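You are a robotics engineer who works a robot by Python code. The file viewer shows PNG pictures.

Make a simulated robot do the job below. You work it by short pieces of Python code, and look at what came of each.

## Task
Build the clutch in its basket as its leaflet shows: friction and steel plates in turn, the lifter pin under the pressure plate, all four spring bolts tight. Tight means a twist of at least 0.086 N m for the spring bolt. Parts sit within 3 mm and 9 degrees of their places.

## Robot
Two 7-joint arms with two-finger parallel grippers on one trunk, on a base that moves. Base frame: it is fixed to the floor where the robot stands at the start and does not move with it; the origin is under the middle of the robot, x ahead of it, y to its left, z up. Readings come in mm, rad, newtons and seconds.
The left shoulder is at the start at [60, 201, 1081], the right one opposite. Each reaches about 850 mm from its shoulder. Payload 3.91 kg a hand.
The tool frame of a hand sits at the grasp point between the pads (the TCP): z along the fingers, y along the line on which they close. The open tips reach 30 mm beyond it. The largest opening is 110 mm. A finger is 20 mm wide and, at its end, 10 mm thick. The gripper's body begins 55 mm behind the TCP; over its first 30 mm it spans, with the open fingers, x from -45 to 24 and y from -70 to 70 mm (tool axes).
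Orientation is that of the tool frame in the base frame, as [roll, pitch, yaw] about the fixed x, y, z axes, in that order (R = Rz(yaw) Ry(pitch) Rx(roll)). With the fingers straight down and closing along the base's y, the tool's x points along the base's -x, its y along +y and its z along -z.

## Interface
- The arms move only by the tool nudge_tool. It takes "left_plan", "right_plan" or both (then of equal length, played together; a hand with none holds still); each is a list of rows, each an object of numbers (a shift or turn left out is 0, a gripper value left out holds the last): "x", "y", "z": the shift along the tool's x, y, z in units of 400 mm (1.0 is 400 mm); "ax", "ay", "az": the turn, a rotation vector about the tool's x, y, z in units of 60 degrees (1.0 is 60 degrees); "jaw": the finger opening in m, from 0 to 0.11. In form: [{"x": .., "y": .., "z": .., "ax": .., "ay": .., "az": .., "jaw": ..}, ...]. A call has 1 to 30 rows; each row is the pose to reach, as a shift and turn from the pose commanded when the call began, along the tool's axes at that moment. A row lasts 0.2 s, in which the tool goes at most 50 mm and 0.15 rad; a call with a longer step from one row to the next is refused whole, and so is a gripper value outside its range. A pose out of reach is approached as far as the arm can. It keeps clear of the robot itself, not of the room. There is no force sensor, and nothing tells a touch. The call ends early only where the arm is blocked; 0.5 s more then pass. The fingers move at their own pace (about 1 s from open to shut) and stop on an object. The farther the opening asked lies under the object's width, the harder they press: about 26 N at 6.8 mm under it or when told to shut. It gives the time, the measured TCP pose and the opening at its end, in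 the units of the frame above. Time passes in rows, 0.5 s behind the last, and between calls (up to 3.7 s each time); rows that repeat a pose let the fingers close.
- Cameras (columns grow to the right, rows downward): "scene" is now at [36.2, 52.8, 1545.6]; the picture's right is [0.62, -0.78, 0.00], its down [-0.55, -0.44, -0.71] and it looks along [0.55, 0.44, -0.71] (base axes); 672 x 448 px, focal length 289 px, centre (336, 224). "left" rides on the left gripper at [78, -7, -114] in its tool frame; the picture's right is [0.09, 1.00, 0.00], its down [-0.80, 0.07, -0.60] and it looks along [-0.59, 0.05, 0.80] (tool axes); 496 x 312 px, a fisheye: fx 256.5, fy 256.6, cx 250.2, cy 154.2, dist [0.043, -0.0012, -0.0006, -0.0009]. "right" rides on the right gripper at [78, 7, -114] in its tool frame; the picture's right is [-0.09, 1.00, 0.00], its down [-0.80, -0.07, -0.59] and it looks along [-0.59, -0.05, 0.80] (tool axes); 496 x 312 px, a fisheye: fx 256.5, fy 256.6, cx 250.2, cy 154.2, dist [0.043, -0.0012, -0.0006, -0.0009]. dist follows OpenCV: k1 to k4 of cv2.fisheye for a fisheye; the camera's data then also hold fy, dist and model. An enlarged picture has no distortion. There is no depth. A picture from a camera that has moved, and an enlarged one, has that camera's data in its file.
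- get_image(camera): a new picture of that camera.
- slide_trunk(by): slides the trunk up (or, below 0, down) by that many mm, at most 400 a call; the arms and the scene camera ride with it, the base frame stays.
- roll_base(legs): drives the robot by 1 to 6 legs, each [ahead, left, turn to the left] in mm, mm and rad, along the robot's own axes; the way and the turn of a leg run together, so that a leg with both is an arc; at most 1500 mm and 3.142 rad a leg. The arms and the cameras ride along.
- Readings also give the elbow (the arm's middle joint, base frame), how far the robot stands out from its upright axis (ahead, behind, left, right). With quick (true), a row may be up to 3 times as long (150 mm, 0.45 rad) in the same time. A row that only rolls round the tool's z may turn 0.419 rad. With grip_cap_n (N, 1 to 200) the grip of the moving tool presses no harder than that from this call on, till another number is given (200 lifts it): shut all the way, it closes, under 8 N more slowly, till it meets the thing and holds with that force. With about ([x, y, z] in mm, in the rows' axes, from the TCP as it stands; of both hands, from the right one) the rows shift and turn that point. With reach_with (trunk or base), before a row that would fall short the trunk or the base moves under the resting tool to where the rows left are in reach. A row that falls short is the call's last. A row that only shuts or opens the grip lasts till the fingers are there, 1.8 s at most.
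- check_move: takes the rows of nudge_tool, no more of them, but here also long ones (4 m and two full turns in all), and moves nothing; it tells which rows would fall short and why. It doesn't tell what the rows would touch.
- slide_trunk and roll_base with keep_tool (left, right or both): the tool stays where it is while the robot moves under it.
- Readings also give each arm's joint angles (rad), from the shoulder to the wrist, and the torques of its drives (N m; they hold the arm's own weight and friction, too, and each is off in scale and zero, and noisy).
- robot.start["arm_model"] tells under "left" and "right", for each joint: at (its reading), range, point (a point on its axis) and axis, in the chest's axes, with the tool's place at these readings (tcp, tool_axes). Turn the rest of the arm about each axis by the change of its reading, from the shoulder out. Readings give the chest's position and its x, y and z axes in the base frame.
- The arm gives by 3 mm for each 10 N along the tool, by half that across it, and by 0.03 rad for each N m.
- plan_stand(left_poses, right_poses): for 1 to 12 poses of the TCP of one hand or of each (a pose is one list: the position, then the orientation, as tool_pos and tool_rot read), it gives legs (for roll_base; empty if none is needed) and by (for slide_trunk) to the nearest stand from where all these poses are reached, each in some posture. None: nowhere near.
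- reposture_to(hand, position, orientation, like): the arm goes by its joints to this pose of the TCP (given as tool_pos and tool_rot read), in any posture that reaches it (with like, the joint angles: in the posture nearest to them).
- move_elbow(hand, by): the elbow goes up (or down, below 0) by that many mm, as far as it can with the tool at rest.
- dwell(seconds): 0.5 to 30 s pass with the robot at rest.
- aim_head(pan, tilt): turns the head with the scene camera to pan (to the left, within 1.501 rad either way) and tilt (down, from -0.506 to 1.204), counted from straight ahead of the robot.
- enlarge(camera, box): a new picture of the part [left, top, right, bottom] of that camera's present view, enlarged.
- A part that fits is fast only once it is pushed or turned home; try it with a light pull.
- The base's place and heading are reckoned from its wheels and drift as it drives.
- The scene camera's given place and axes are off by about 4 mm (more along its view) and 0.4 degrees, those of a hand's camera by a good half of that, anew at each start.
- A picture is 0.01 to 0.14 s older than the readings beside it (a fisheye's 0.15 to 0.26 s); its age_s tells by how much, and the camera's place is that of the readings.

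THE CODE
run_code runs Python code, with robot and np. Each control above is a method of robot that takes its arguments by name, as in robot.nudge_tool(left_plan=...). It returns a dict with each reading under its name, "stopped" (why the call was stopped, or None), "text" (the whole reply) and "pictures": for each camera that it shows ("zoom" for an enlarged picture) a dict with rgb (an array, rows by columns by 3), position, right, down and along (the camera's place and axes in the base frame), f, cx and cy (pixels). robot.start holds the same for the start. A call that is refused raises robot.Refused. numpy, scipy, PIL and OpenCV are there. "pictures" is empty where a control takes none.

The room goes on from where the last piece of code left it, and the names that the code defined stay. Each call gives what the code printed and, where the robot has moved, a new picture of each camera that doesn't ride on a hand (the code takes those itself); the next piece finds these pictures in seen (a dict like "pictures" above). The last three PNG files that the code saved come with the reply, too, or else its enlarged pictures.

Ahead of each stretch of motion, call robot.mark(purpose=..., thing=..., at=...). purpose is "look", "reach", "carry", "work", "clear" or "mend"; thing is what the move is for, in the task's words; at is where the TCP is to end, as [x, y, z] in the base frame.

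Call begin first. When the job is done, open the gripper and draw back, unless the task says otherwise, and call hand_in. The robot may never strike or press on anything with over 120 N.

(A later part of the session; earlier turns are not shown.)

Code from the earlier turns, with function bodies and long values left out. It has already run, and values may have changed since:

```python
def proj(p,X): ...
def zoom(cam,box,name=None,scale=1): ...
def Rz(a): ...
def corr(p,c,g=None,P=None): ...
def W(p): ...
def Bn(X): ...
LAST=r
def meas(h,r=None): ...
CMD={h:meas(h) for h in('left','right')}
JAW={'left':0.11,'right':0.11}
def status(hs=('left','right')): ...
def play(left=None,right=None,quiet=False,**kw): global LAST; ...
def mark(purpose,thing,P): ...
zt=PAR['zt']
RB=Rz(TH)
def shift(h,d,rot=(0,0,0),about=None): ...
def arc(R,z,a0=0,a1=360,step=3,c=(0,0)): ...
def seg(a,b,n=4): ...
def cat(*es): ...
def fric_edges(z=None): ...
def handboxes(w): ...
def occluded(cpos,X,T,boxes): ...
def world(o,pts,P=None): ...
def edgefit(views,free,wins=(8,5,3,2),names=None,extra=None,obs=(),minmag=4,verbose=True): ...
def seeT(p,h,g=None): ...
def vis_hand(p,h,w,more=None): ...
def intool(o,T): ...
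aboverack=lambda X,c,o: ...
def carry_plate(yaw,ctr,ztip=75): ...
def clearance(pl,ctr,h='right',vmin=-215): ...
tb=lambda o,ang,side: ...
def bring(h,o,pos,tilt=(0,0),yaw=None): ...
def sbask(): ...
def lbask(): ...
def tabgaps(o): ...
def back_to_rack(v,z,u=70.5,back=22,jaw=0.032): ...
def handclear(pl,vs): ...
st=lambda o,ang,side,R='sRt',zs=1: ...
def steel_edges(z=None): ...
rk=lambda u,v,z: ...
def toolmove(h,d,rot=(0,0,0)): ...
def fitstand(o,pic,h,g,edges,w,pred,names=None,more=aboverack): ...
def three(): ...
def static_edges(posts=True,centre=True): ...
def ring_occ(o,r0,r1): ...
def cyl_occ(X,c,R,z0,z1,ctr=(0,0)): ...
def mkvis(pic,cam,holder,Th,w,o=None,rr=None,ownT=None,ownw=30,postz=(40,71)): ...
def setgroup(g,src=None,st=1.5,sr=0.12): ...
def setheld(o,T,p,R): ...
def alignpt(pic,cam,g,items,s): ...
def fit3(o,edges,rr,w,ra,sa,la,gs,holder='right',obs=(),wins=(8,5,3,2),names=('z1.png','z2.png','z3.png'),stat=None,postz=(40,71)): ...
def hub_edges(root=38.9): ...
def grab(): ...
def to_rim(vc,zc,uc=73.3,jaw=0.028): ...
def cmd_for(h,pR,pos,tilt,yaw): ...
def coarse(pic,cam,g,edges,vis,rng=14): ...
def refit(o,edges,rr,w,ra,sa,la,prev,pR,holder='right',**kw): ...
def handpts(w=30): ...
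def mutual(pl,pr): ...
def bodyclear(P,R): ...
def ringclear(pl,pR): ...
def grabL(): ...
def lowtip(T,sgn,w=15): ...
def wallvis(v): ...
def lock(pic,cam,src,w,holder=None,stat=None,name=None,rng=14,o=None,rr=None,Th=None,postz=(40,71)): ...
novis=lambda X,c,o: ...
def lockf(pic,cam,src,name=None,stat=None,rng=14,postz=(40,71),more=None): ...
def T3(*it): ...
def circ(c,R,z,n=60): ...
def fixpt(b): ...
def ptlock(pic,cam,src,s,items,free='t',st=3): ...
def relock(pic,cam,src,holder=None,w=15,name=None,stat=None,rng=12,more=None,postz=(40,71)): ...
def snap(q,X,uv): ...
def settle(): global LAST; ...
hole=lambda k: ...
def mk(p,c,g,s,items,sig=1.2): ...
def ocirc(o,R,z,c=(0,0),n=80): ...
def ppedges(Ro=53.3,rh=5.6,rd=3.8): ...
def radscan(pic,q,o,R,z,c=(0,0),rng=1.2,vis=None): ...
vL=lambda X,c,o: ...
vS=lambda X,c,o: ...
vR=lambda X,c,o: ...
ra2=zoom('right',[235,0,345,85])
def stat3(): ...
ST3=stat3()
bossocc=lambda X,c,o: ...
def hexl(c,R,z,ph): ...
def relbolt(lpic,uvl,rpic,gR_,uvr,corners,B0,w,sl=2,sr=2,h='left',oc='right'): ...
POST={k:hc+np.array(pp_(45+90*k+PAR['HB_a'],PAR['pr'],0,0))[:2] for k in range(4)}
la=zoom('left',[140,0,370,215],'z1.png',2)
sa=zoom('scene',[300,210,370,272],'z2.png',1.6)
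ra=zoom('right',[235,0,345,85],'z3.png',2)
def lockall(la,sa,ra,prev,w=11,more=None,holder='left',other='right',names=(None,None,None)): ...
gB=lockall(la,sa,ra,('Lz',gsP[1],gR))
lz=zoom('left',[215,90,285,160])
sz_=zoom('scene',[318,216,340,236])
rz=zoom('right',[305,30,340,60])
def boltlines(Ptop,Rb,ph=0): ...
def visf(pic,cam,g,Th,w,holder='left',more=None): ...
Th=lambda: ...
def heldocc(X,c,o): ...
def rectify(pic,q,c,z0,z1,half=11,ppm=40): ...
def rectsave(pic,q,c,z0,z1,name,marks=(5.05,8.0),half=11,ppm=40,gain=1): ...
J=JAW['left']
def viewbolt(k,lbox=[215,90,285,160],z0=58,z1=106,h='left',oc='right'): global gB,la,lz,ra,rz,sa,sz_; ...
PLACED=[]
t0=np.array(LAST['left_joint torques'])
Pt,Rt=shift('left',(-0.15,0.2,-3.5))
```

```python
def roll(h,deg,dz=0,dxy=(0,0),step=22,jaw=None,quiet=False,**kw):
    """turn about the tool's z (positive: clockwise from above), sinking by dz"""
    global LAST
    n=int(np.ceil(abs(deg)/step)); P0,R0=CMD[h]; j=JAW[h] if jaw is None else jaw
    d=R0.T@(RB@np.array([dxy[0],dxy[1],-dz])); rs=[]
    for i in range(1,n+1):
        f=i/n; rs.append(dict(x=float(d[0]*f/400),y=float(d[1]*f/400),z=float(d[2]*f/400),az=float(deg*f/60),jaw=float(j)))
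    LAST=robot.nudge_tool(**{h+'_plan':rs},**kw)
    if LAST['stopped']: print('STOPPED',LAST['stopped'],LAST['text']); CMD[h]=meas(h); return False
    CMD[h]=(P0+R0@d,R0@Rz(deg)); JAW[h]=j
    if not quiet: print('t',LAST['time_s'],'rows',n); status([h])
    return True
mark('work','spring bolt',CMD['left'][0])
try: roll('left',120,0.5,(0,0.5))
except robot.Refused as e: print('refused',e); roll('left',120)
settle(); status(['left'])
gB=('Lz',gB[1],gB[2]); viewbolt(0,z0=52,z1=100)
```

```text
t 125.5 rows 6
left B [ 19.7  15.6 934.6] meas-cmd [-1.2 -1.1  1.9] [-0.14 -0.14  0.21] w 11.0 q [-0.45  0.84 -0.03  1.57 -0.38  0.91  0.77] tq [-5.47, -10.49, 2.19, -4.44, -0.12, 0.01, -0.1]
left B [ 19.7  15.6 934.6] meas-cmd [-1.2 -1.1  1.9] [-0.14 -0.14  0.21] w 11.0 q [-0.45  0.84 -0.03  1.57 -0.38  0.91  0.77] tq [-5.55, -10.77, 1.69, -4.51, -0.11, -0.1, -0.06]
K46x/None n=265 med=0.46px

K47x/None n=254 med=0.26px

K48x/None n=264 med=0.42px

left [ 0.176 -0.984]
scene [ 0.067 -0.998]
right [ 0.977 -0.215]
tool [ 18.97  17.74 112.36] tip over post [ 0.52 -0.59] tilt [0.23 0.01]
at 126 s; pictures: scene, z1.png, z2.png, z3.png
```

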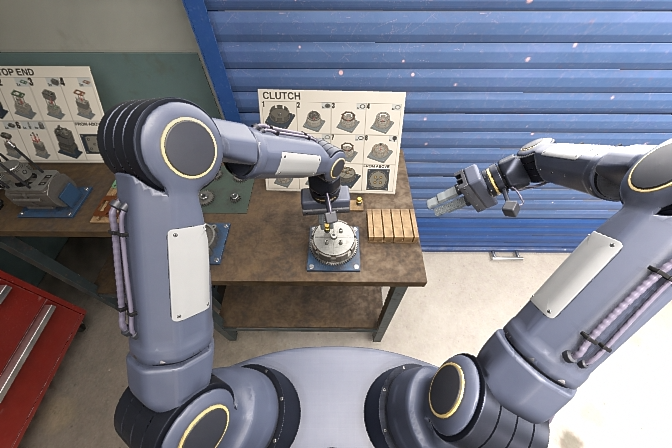

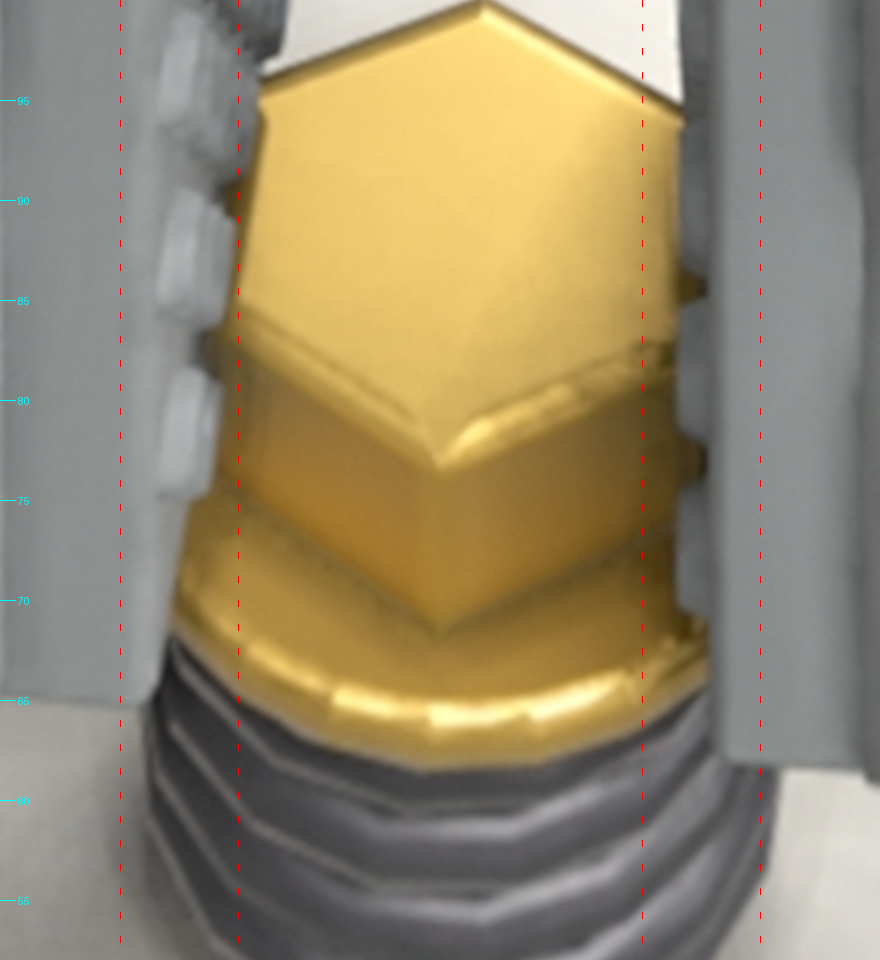

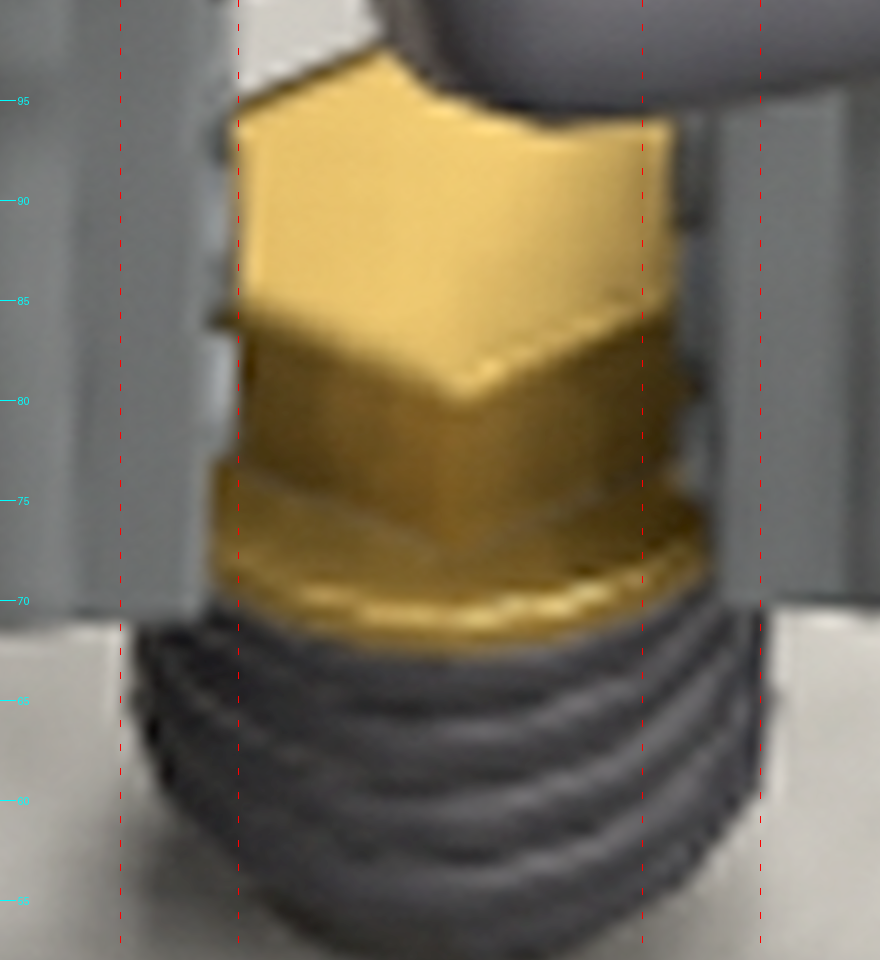

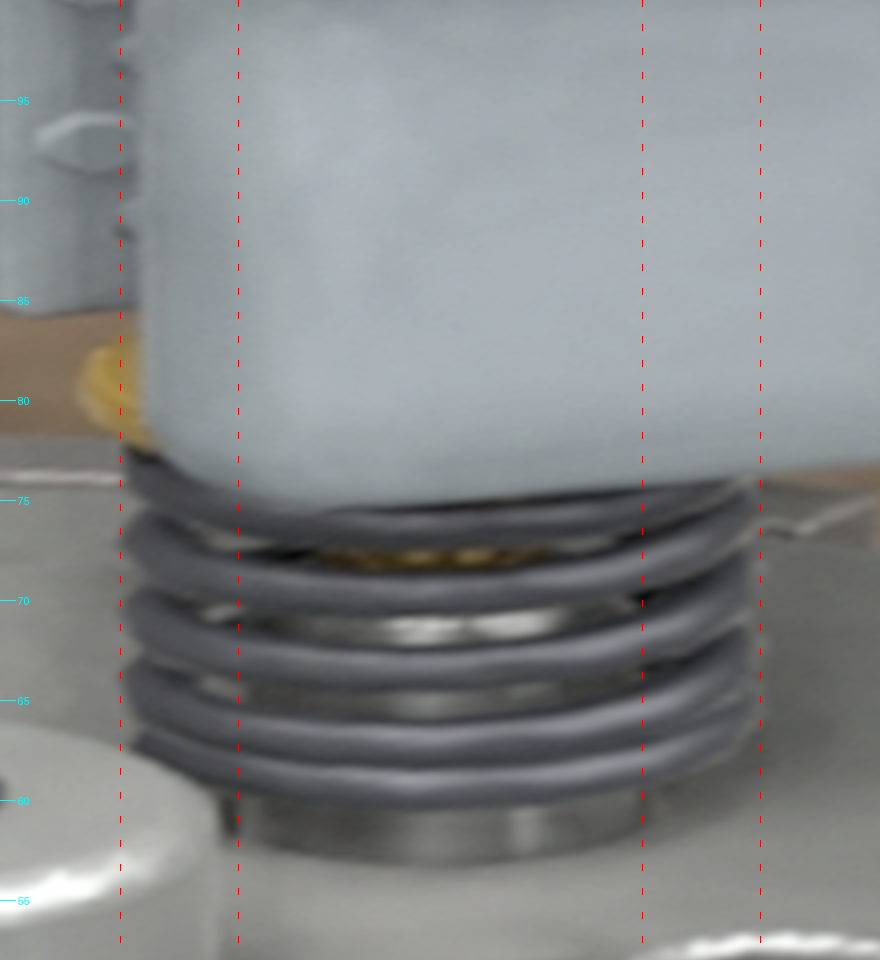

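```python
print([l for l in LAST['text'].split('\n') if 'allow' in l], [k for k in LAST if 'allow' in k])
n=11; rs=[dict(az=float(22*i/60),jaw=JAW['left']) for i in range(1,14)]
print(robot.check_move(left_plan=rs)['text'])
```

```text
[] []
left hand would fall short: row 12, 13 (row 12: joint 7 at its end (1 is at the shoulder); short by 2.0 mm and 0.262 rad; another posture of the arm reaches the last pose; with reach_with the robot looks for a place from which the rows are in reach)
at 126 s; pictures: scene
```

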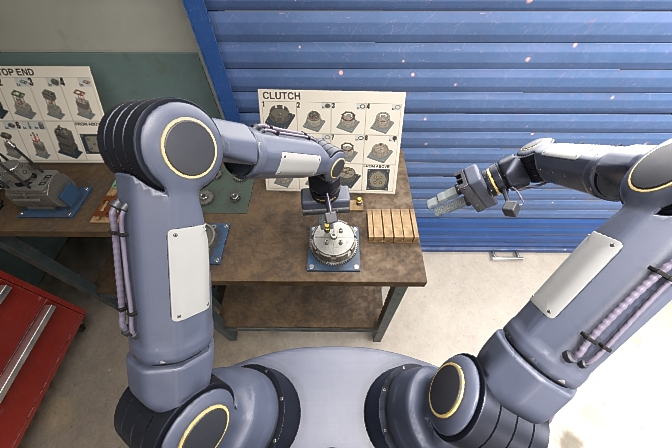

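```python
roll('left',235,0.7,(0,0.0))
settle(); status(['left']); print(LAST['left_elbow'])
gB=('Lz',gB[1],gB[2]); viewbolt(0,z0=52,z1=100)
```

```text
t 128.6 rows 11
left B [ 20.4  15.5 932.5] meas-cmd [-0.6 -1.1  0.5] [ 0.09 -0.17  0.12] w 11.0 q [ 0.05  1.    0.77  1.57 -1.03  1.22 -2.91] tq [-6.85, -10.72, 6.14, -3.05, -0.04, -0.43, -0.08]
left B [ 20.4  15.5 932.5] meas-cmd [-0.6 -1.1  0.5] [-0.07 -0.08  0.06] w 11.0 q [ 0.05  1.    0.77  1.57 -1.03  1.22 -2.91] tq [-7.16, -11.19, 6.07, -2.69, -0.03, -0.56, -0.06]
[321.6, 781.1, 1246.4]
K49x/None n=253 med=0.44px

K50x/None n=265 med=0.30px

K51x/None n=254 med=0.40px

left [0.719 0.695]
scene [ 0.068 -0.998]
right [ 0.977 -0.215]
tool [ 18.17  18.37 111.74] tip over post [-0.09  0.08] tilt [0.48 0.05]
at 129 s; pictures: scene, z1.png, z2.png, z3.png
```

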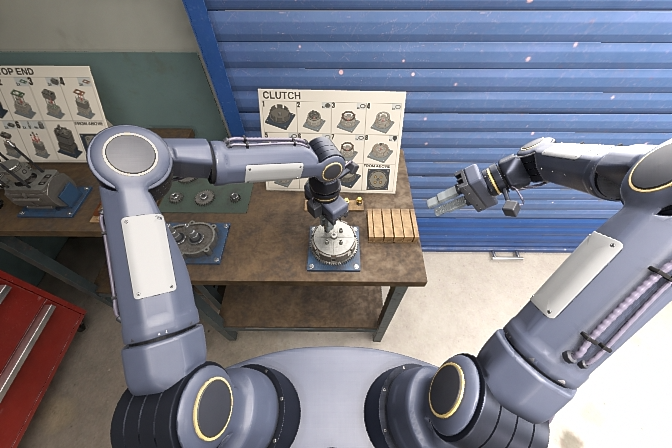

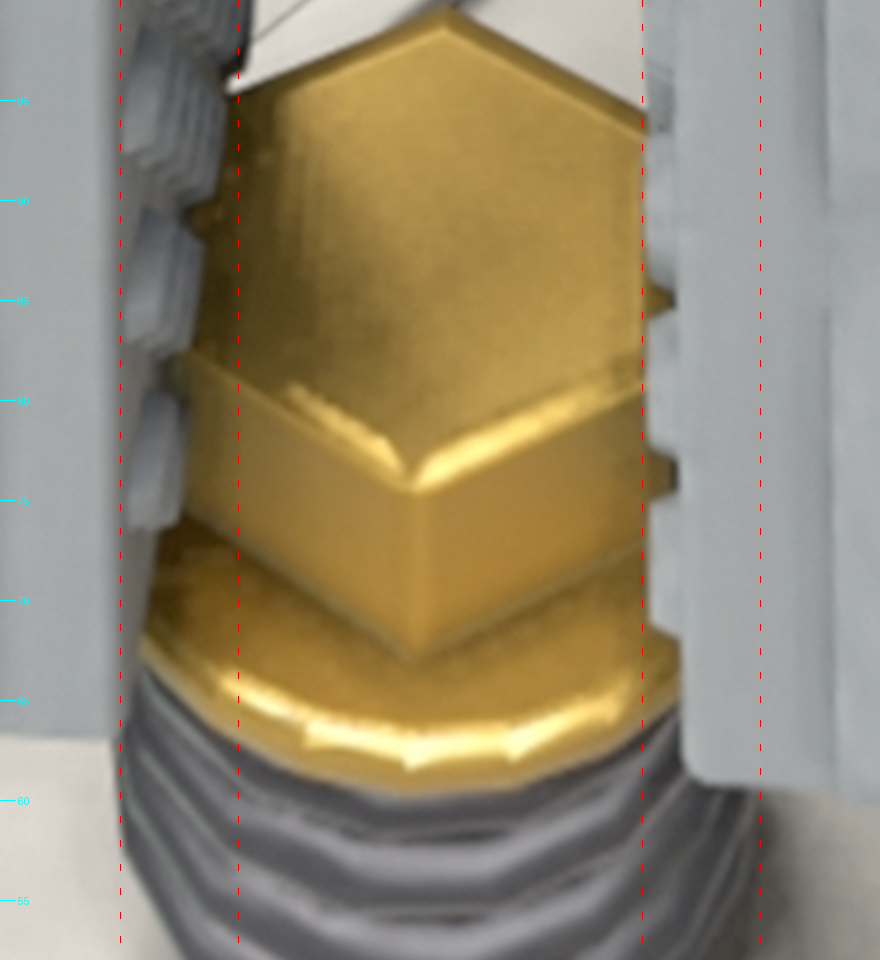

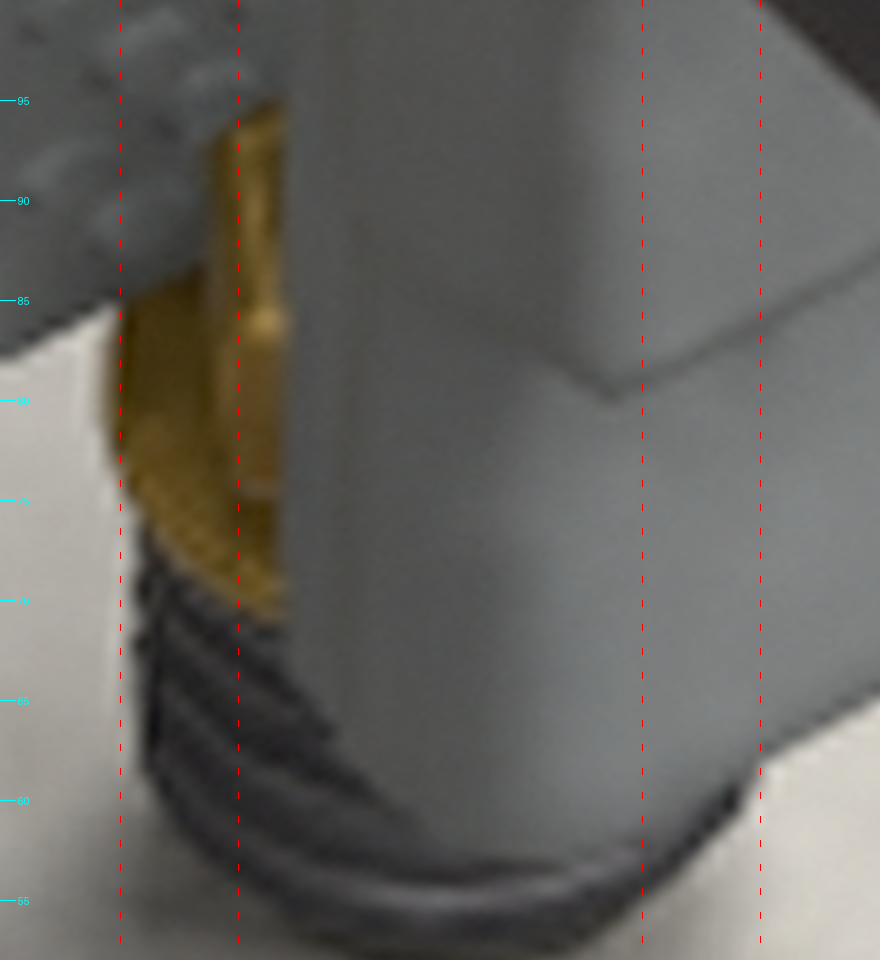

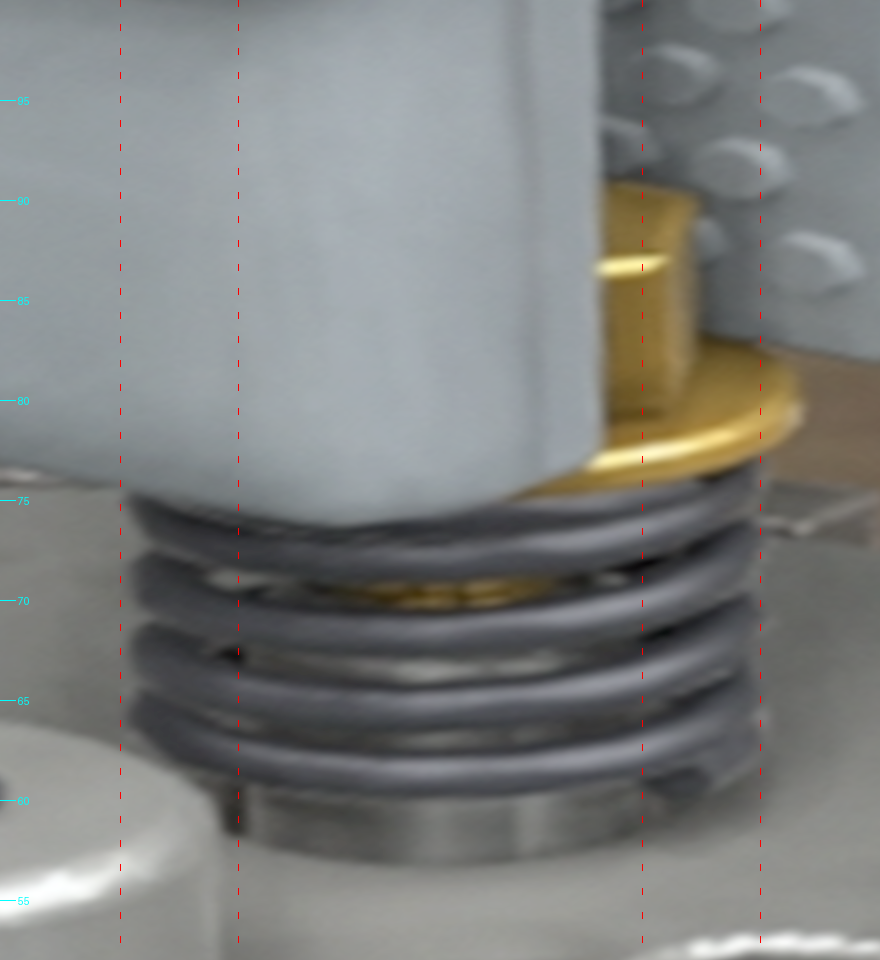

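```python
JC=0.003; JO=0.020
def rewind(h,deg,up=0,dxy=(0,0),close=True,step=23.5,**kw):
    """open, turn back by deg, close again"""
    global LAST
    n=int(np.ceil(abs(deg)/step)); P0,R0=CMD[h]; d=R0.T@(RB@np.array([dxy[0],dxy[1],up])); dz=R0.T@np.array([0,0,up])
    row=lambda v,a,j:dict(x=float(v[0]/400),y=float(v[1]/400),z=float(v[2]/400),az=float(a/60),jaw=float(j))
    rs=([row(dz,0,JAW[h])] if up>0.5 else [])+[row(dz if up>0.5 else 0*dz,0,JO)]+[row(dz+(d-dz)*i/n,-deg*i/n,JO) for i in range(1,n+1)]
    if close: rs+=[row(d,-deg,JO),row(d,-deg,JC)]
    LAST=robot.nudge_tool(**{h+'_plan':rs},**kw)
    if LAST['stopped']: print('STOPPED',LAST['stopped'],LAST['text']); CMD[h]=meas(h); return False
    CMD[h]=(P0+R0@d,R0@Rz(-deg)); JAW[h]=JC if close else JO
    print('t',LAST['time_s'],'rows',len(rs)); status([h]); return True
mark('work','spring bolt',CMD['left'][0])
rewind('left',360,up=1.8)
lz=zoom('left',[215,90,285,160],'z1.png',2); rz=zoom('right',[300,25,340,65],'z2.png',2)
```

```text
t 134.6 rows 20
left B [ 19.8  16.7 934.1] meas-cmd [-1.2  0.1  0.3] [0.21 0.31 0.29] w 11.0 q [-0.79  0.92 -0.53  1.57  0.12  0.88  2.59] tq [-5.51, -11.78, -1.48, -5.6, -0.19, -0.26, -0.1]
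at 135 s; pictures: scene, z1.png, z2.png
```

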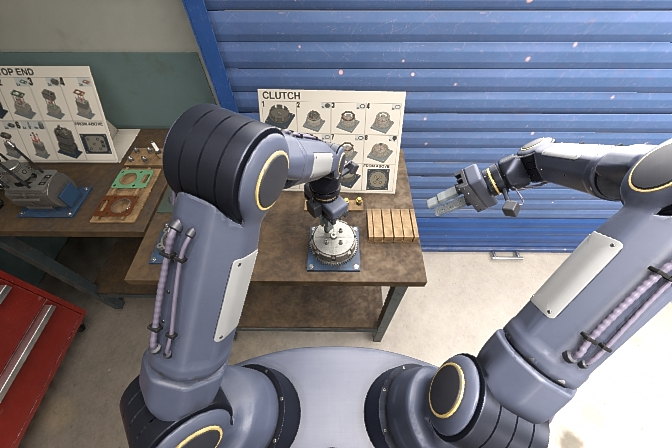

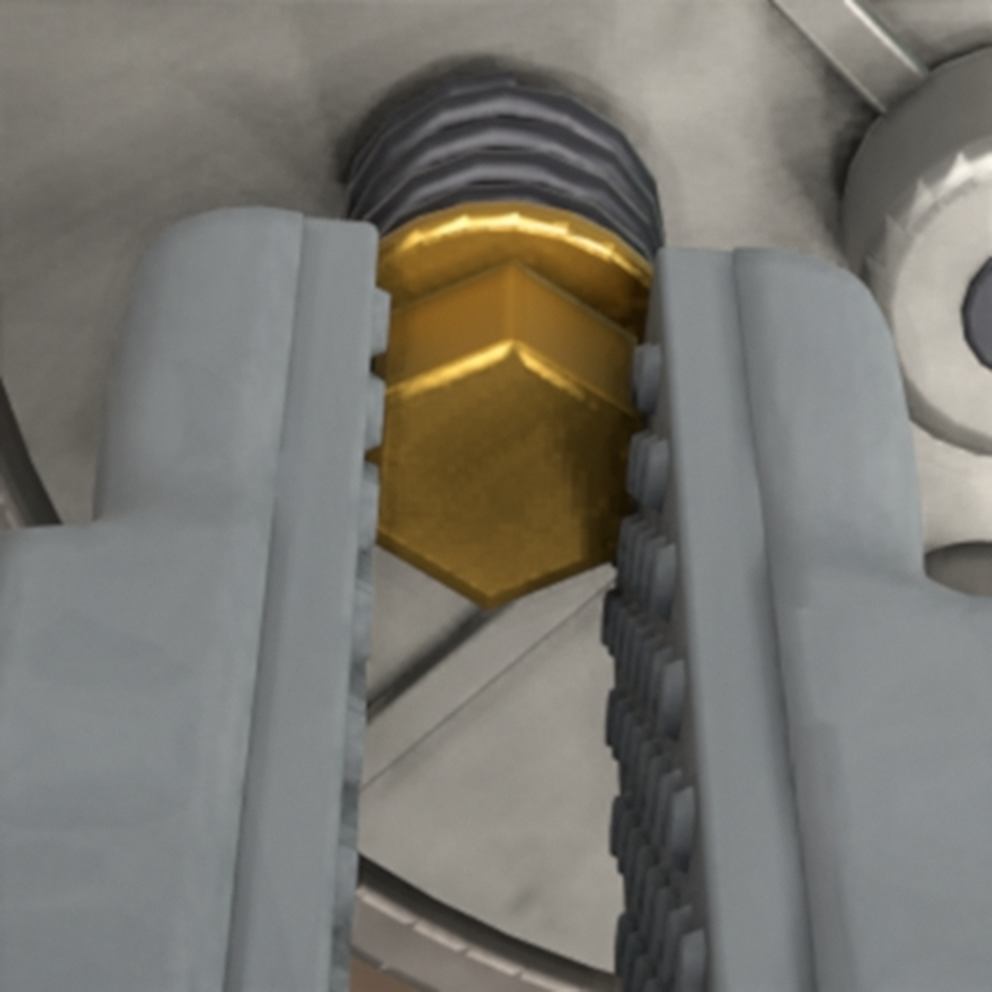

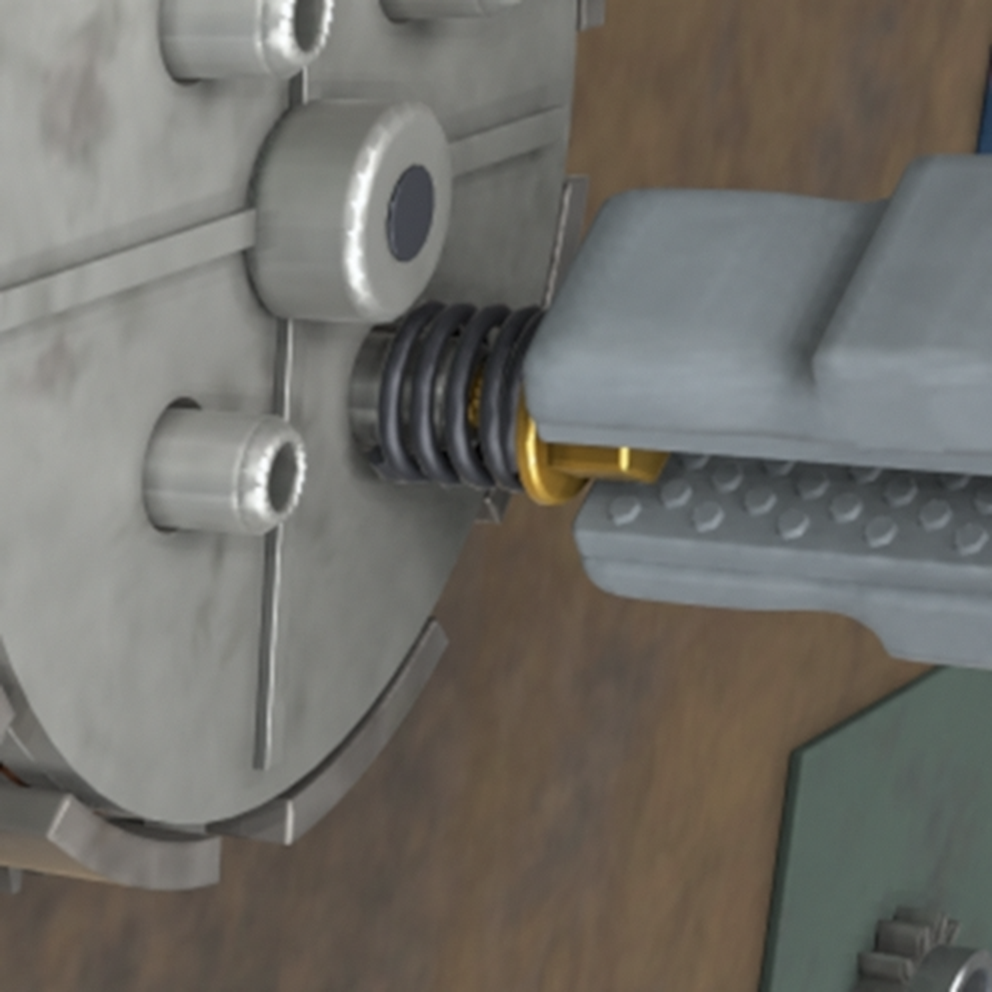

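```python
roll('left',360,1.5,step=23)
lz=zoom('left',[215,90,285,160],'z1.png',2)
ra=zoom('right',[235,0,345,85]); g=relock(ra,'right',gB[2],'left',11,None,ST3,10,bossocc,(60,71)); rz=zoom('right',[300,25,340,65])
rectsave(rz,corr(rz,'right',g),POST[0],52,100,'z2.png',gain=1.3)
```

```text
t 138.2 rows 16
left B [ 19.5  15.8 932.8] meas-cmd [-1.4 -0.9  0.5] [ 0.09 -0.17  0.  ] w 11.0 q [ 0.07  1.02  0.79  1.58 -1.06  1.24 -2.9 ] tq [-7.5, -11.96, 6.92, -2.91, -0.11, -0.6, -0.03]
K52x/None n=260 med=0.46px
at 138 s; pictures: scene, z1.png, z2.png
```

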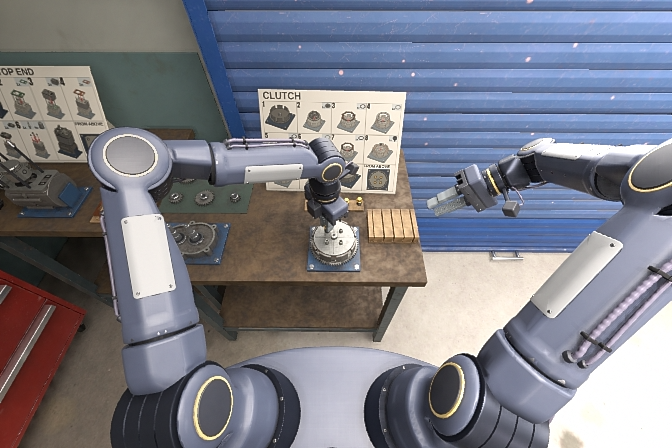

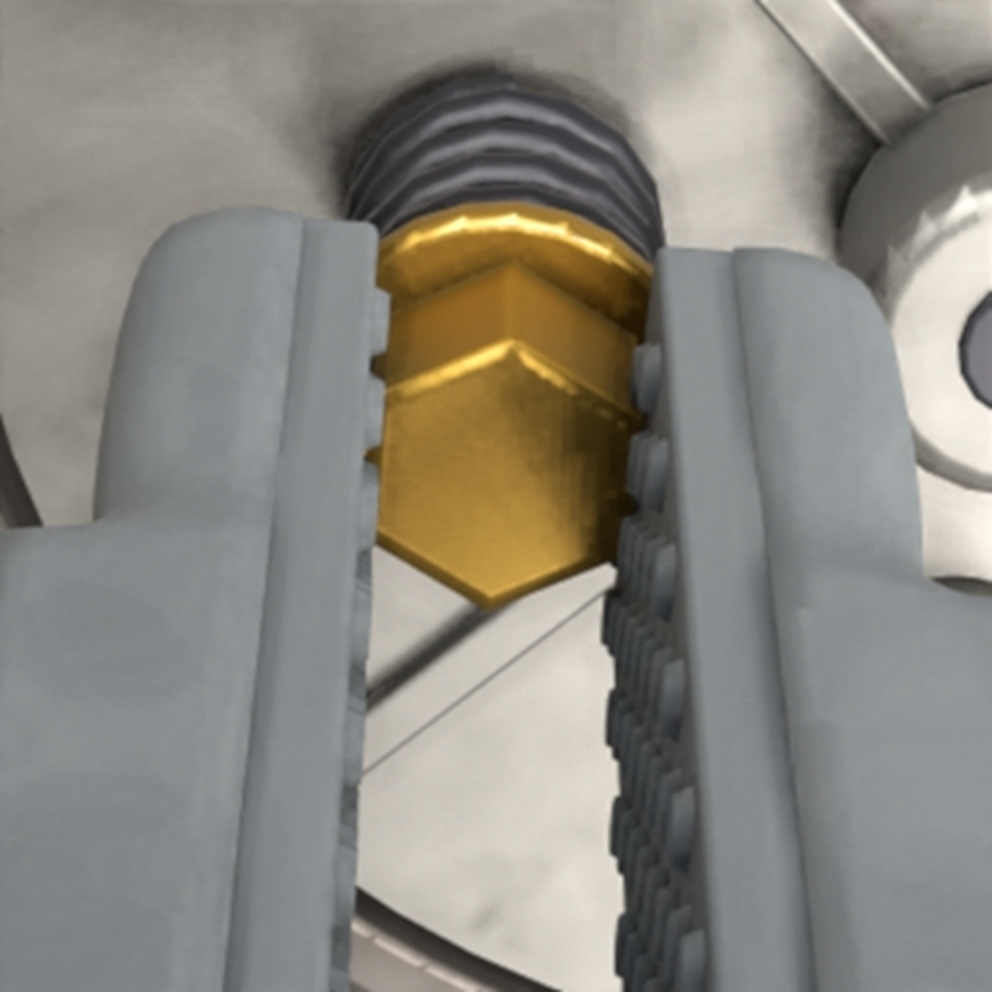

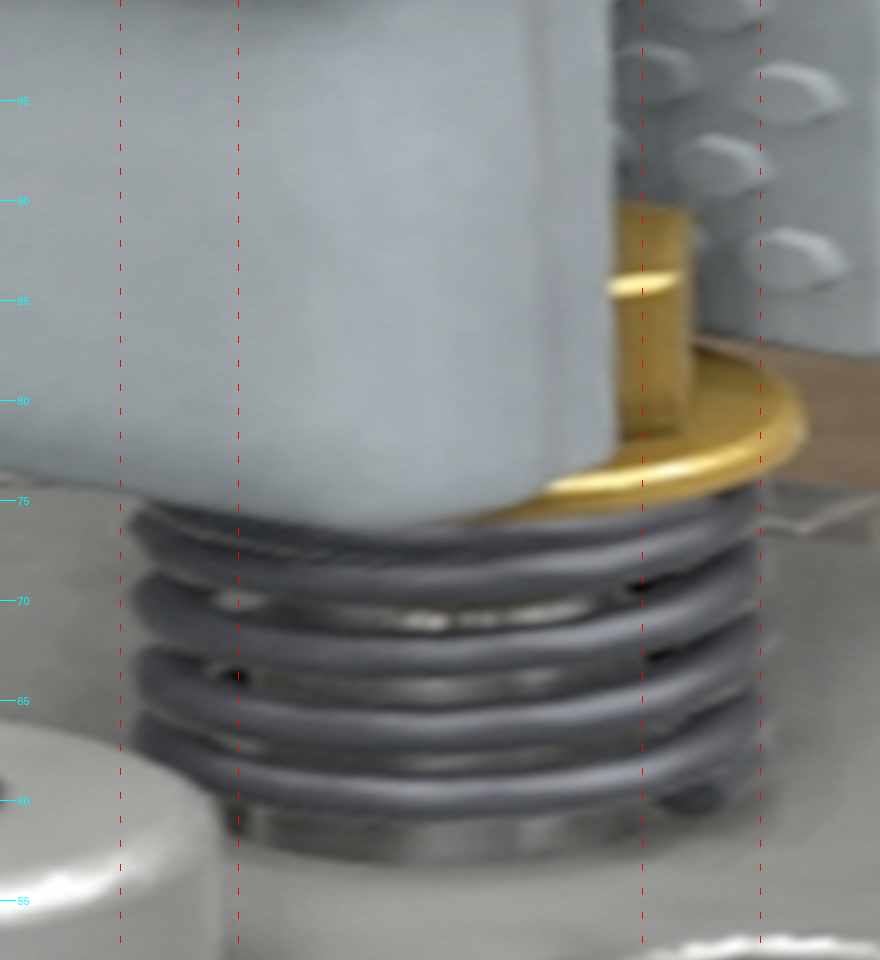

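```python
rewind('left',360,up=0)
tot=0
for a in(115,69,69,69,46):
    if not roll('left',a,a/360*1.3,step=23): break
    tot+=a
    if LAST['left_grip_width']>11.35 or LAST['left_joint torques'][6]<-0.22: break
print('turned',tot)
lz=zoom('left',[215,90,285,160],'z1.png',2)
ra=zoom('right',[235,0,345,85]); g=relock(ra,'right',gB[2],'left',11,None,ST3,10,bossocc,(60,71)); rz=zoom('right',[300,25,340,65])
rectsave(rz,corr(rz,'right',g),POST[0],52,100,'z2.png',gain=1.3)
```

```text
t 143.3 rows 19
left B [ 19.8  15.6 932.9] meas-cmd [-1.1 -1.1  0.6] [-0.01  0.12  0.4 ] w 11.1 q [-0.78  0.92 -0.52  1.57  0.11  0.87  2.6 ] tq [-5.88, -11.58, -0.45, -5.14, 0.0, 0.14, -0.1]
t 144.8 rows 5
left B [ 19.4  16.1 932.4] meas-cmd [-1.5 -0.5  0.5] [ 0.15 -0.13 -0.39] w 11.1 q [-0.48  0.84 -0.05  1.57 -0.36  0.9   0.93] tq [-6.13, -10.11, 3.09, -4.45, 0.04, -0.37, -0.08]
t 145.9 rows 3
left B [ 19.4  16.  932.2] meas-cmd [-1.5 -0.7  0.6] [-0.03  0.03 -0.39] w 11.1 q [-0.28  0.86  0.24  1.57 -0.61  0.98 -0.1 ] tq [-5.31, -11.47, 3.29, -3.55, -0.22, -0.01, -0.1]
t 146.9 rows 3
left B [ 19.3  16.2 932. ] meas-cmd [-1.6 -0.5  0.6] [-0.1   0.06 -0.26] w 11.1 q [-0.11  0.91  0.49  1.57 -0.81  1.08 -1.18] tq [-6.02, -11.64, 3.83, -3.74, -0.23, -0.03, -0.05]
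t 147.9 rows 3
left B [ 19.2  16.  933.1] meas-cmd [-1.7 -0.7  2. ] [-0.15  0.02  0.28] w 11.1 q [ 0.01  0.97  0.68  1.57 -0.97  1.17 -2.28] tq [-7.8, -12.03, 5.91, -3.66, -0.06, -0.46, -0.11]
t 148.9 rows 2
left B [ 19.3  16.1 933. ] meas-cmd [-1.7 -0.6  2. ] [-0.01 -0.02  0.21] w 11.1 q [ 0.12  1.07  0.9   1.57 -1.14  1.31 -3.  ] tq [-6.04, -11.14, 6.21, -2.46, 0.05, -0.08, -0.09]
turned 368
K53x/None n=264 med=0.43px
at 149 s; pictures: scene, z1.png, z2.png
```

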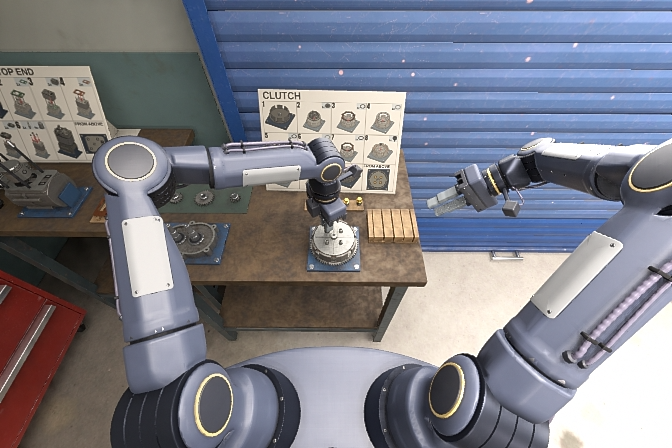

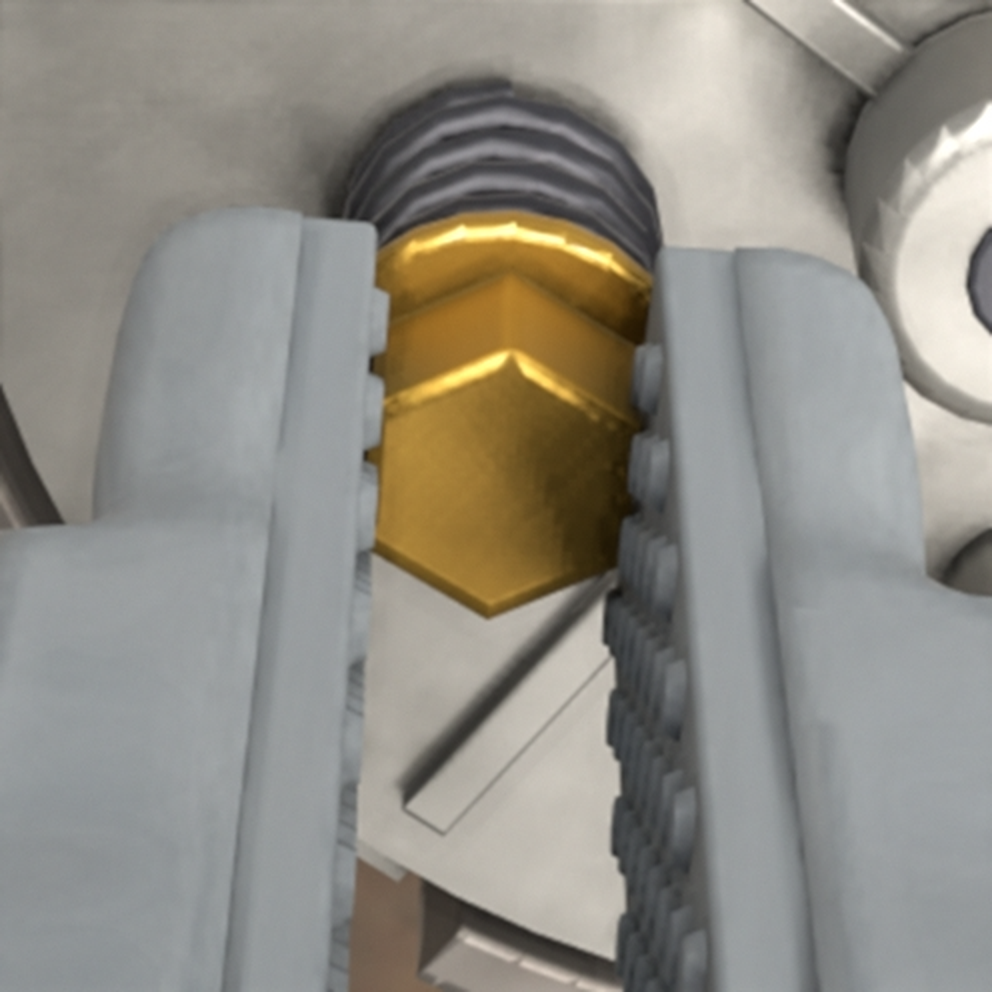

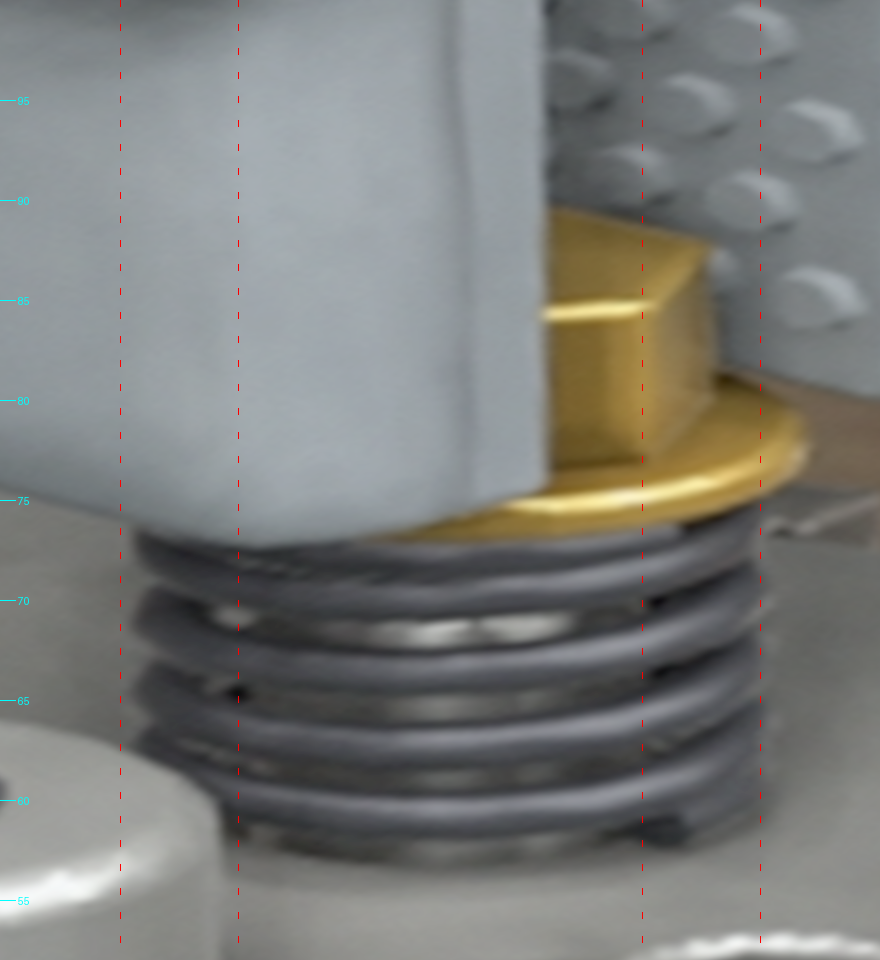

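```python
rewind('left',360,up=0)
tot=0
for a in(23,23,23,23,46,46,46,46,46,38):
    if not roll('left',a,a/360*1.1,step=23): break
    tot+=a
    if LAST['left_grip_width']>11.35 or LAST['left_joint torques'][6]<-0.2: break
print('turned',tot)
lz=zoom('left',[215,90,285,160],'z1.png',2)
ra=zoom('right',[235,0,345,85]); g=relock(ra,'right',gB[2],'left',11,None,ST3,10,bossocc,(60,71)); rz=zoom('right',[300,25,340,65])
rectsave(rz,corr(rz,'right',g),POST[0],52,100,'z2.png',gain=1.3)
```

```text
t 153.7 rows 19
left B [ 19.5  15.2 930.7] meas-cmd [-1.4 -1.5 -0.3] [ 0.07 -0.04  0.33] w 11.0 q [-0.65  0.87 -0.31  1.57 -0.12  0.87  2.63] tq [-6.14, -11.58, 0.34, -5.0, -0.15, -0.29, -0.05]
t 154.3 rows 1
left B [ 19.5  15.  930.7] meas-cmd [-1.5 -1.7 -0.2] [ 0.2  -0.18  0.  ] w 11.0 q [-0.59  0.86 -0.22  1.57 -0.21  0.87  2.29] tq [-7.04, -12.37, 2.17, -5.42, 0.11, -0.55, -0.06]
t 155.1 rows 1
left B [ 19.5  15.  930.6] meas-cmd [-1.5 -1.7 -0.2] [ 0.01  0.13 -0.08] w 11.0 q [-0.52  0.85 -0.13  1.57 -0.29  0.89  1.95] tq [-6.38, -10.9, 1.65, -4.93, -0.03, 0.09, -0.04]
t 155.7 rows 1
left B [ 19.4  15.  930.5] meas-cmd [-1.6 -1.7 -0.3] [ 0.08 -0.16  0.11] w 11.0 q [-0.46  0.85 -0.04  1.57 -0.38  0.9   1.61] tq [-5.36, -11.39, 2.46, -4.71, -0.11, 0.08, -0.11]
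t 156.2 rows 1
left B [ 19.3  15.1 930.4] meas-cmd [-1.6 -1.6 -0.3] [-0.03 -0.19 -0.04] w 11.0 q [-0.39  0.85  0.07  1.58 -0.48  0.93  1.28] tq [-5.93, -11.15, 2.48, -4.45, -0.03, 0.11, -0.07]
t 157.0 rows 2
left B [ 20.6  15.3 931.8] meas-cmd [-0.3 -1.4  1.3] [-0.1   0.25  0.12] w 11.0 q [-0.27  0.86  0.24  1.57 -0.61  0.98  0.57] tq [-6.11, -12.42, 4.01, -5.46, -0.1, -0.02, -0.12]
t 157.8 rows 2
left B [ 20.7  15.3 931.7] meas-cmd [-0.2 -1.3  1.3] [-0.08  0.2  -0.01] w 11.0 q [-0.16  0.89  0.42  1.57 -0.76  1.04 -0.14] tq [-6.42, -12.82, 4.63, -4.42, -0.12, 0.15, -0.08]
t 158.6 rows 2
left B [ 20.4  15.  931.7] meas-cmd [-0.5 -1.7  1.4] [ 0.    0.11 -0.13] w 11.0 q [-0.06  0.94  0.57  1.57 -0.88  1.12 -0.87] tq [-7.23, -12.99, 5.95, -3.13, 0.1, -0.04, -0.06]
t 159.6 rows 2
left B [ 20.9  14.9 931.6] meas-cmd [-0.  -1.8  1.5] [0.09 0.19 0.15] w 11.0 q [ 0.02  0.99  0.71  1.57 -0.99  1.19 -1.61] tq [-6.04, -12.08, 5.85, -3.07, 0.02, 0.19, -0.12]
t 160.4 rows 2
left B [ 21.   14.8 931.6] meas-cmd [ 0.1 -1.8  1.6] [-0.01  0.33  0.03] w 11.0 q [ 0.09  1.04  0.83  1.57 -1.08  1.26 -2.37] tq [-6.07, -11.84, 6.23, -2.16, -0.07, 0.34, -0.12]
t 161.3 rows 2
left B [ 20.9  14.9 931.5] meas-cmd [-0.  -1.8  1.6] [0.07 0.17 0.04] w 11.0 q [ 0.12  1.08  0.89  1.57 -1.13  1.3  -3.01] tq [-7.8, -11.5, 6.45, -2.35, -0.01, -0.02, -0.2]
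turned 360
K54x/None n=264 med=0.48px
at 161 s; pictures: scene, z1.png, z2.png
```

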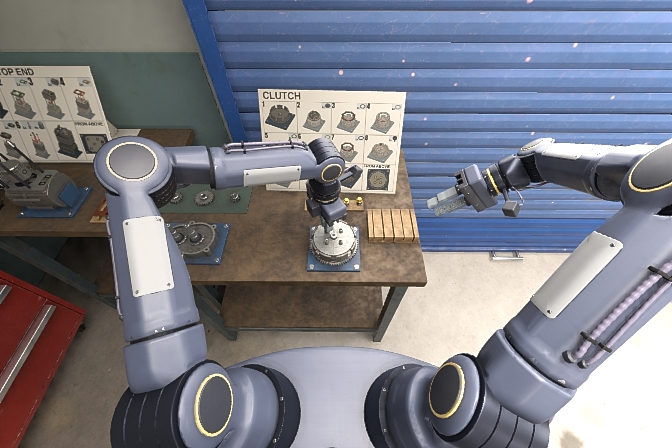

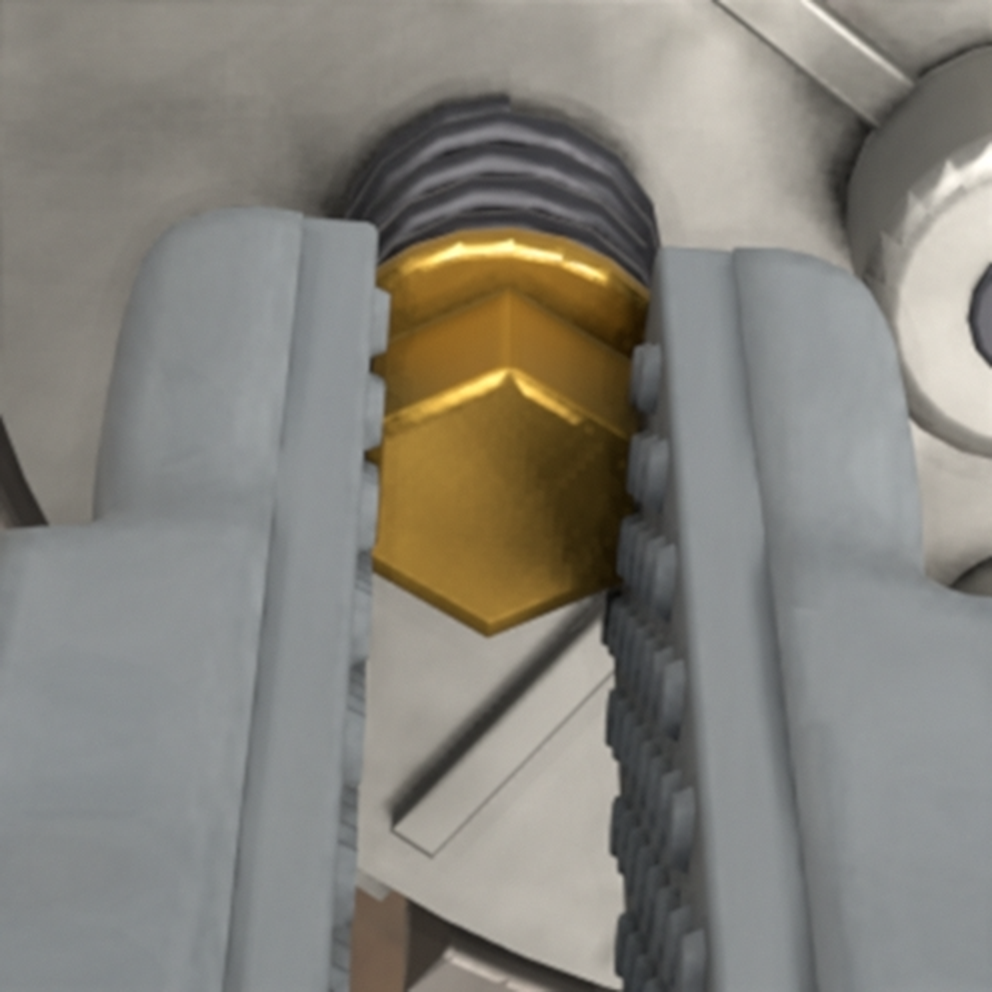

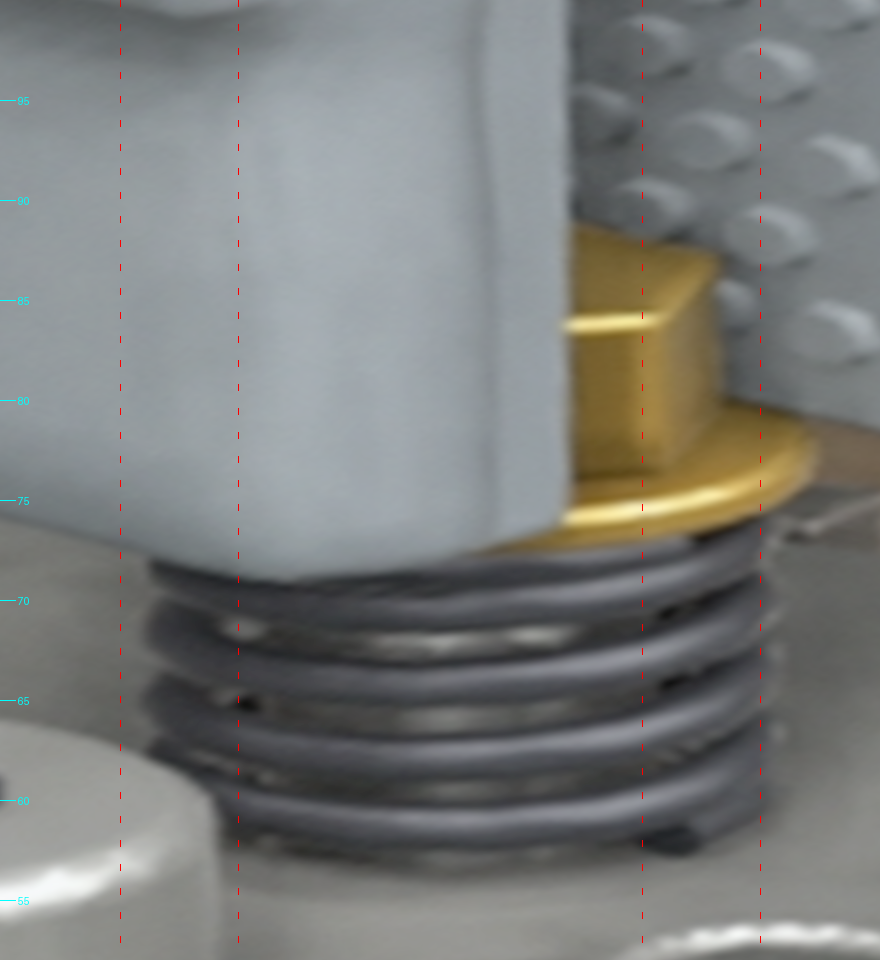

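```python
settle(); status(['left'])
ra_=zoom('right',[235,0,345,85],'z1.png',2); sa_=zoom('scene',[300,210,370,272],'z2.png',1.6)
import cv2
def flow(A,B,boxes,s=2):
    a=A['rgb'].astype(np.float32).mean(2); b=B['rgb'].astype(np.float32).mean(2); out={}
    for n,(x0,y0,x1,y1) in boxes.items():
        x0,y0,x1,y1=[int(v/s) for v in(x0,y0,x1,y1)]; t=a[y0:y1,x0:x1]; m=5
        r=cv2.matchTemplate(b[y0-m:y1+m,x0-m:x1+m],t,cv2.TM_CCOEFF_NORMED); j,i=np.unravel_index(r.argmax(),r.shape)
        sub=lambda v:(v[0]-v[2])/(2*(v[0]-2*v[1]+v[2])) if len(v)==3 else 0
        out[n]=(round((i-m+sub(r[j,i-1:i+2]))*s,2),round((j-m+sub(r[j-1:j+2,i]))*s,2),round(float(r.max()),2))
    return out
BX={'gear':(200,250,270,480),'wall':(285,380,430,410),'tabs':(300,415,385,495),'ppedge':(430,420,500,480),'post--':(590,250,645,325),'post+-':(580,500,630,570),'post-+':(705,215,755,290),'boss':(640,340,705,440),'basebolt':(160,760,230,840)}
for n,v in flow(ra2,ra_,BX).items(): print(n,v)
```

```text
left B [ 20.9  14.8 931.5] meas-cmd [-0.1 -1.9  1.6] [0.07 0.17 0.04] w 11.0 q [ 0.12  1.08  0.89  1.57 -1.13  1.3  -3.01] tq [-7.26, -11.65, 6.59, -1.88, 0.03, -0.2, -0.1]
gear (np.float64(-1.55), np.float64(0.8), 0.99)
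wall (np.float64(-1.79), np.float64(-0.33), 0.91)
tabs (np.float64(0.73), np.float64(-3.92), 0.96)
ppedge (np.float64(-0.61), np.float64(-1.51), 0.96)
post-- (np.float64(2.55), np.float64(-2.1), 0.97)
post+- (np.float64(-0.38), np.float64(-1.45), 0.94)
post-+ (np.float64(2.36), np.float64(2.39), 0.98)
boss (np.float64(-1.2), np.float64(-0.26), 0.94)
basebolt (np.float64(-1.49), np.float64(0.98), 0.94)
at 162 s; pictures: scene, z1.png, z2.png
```

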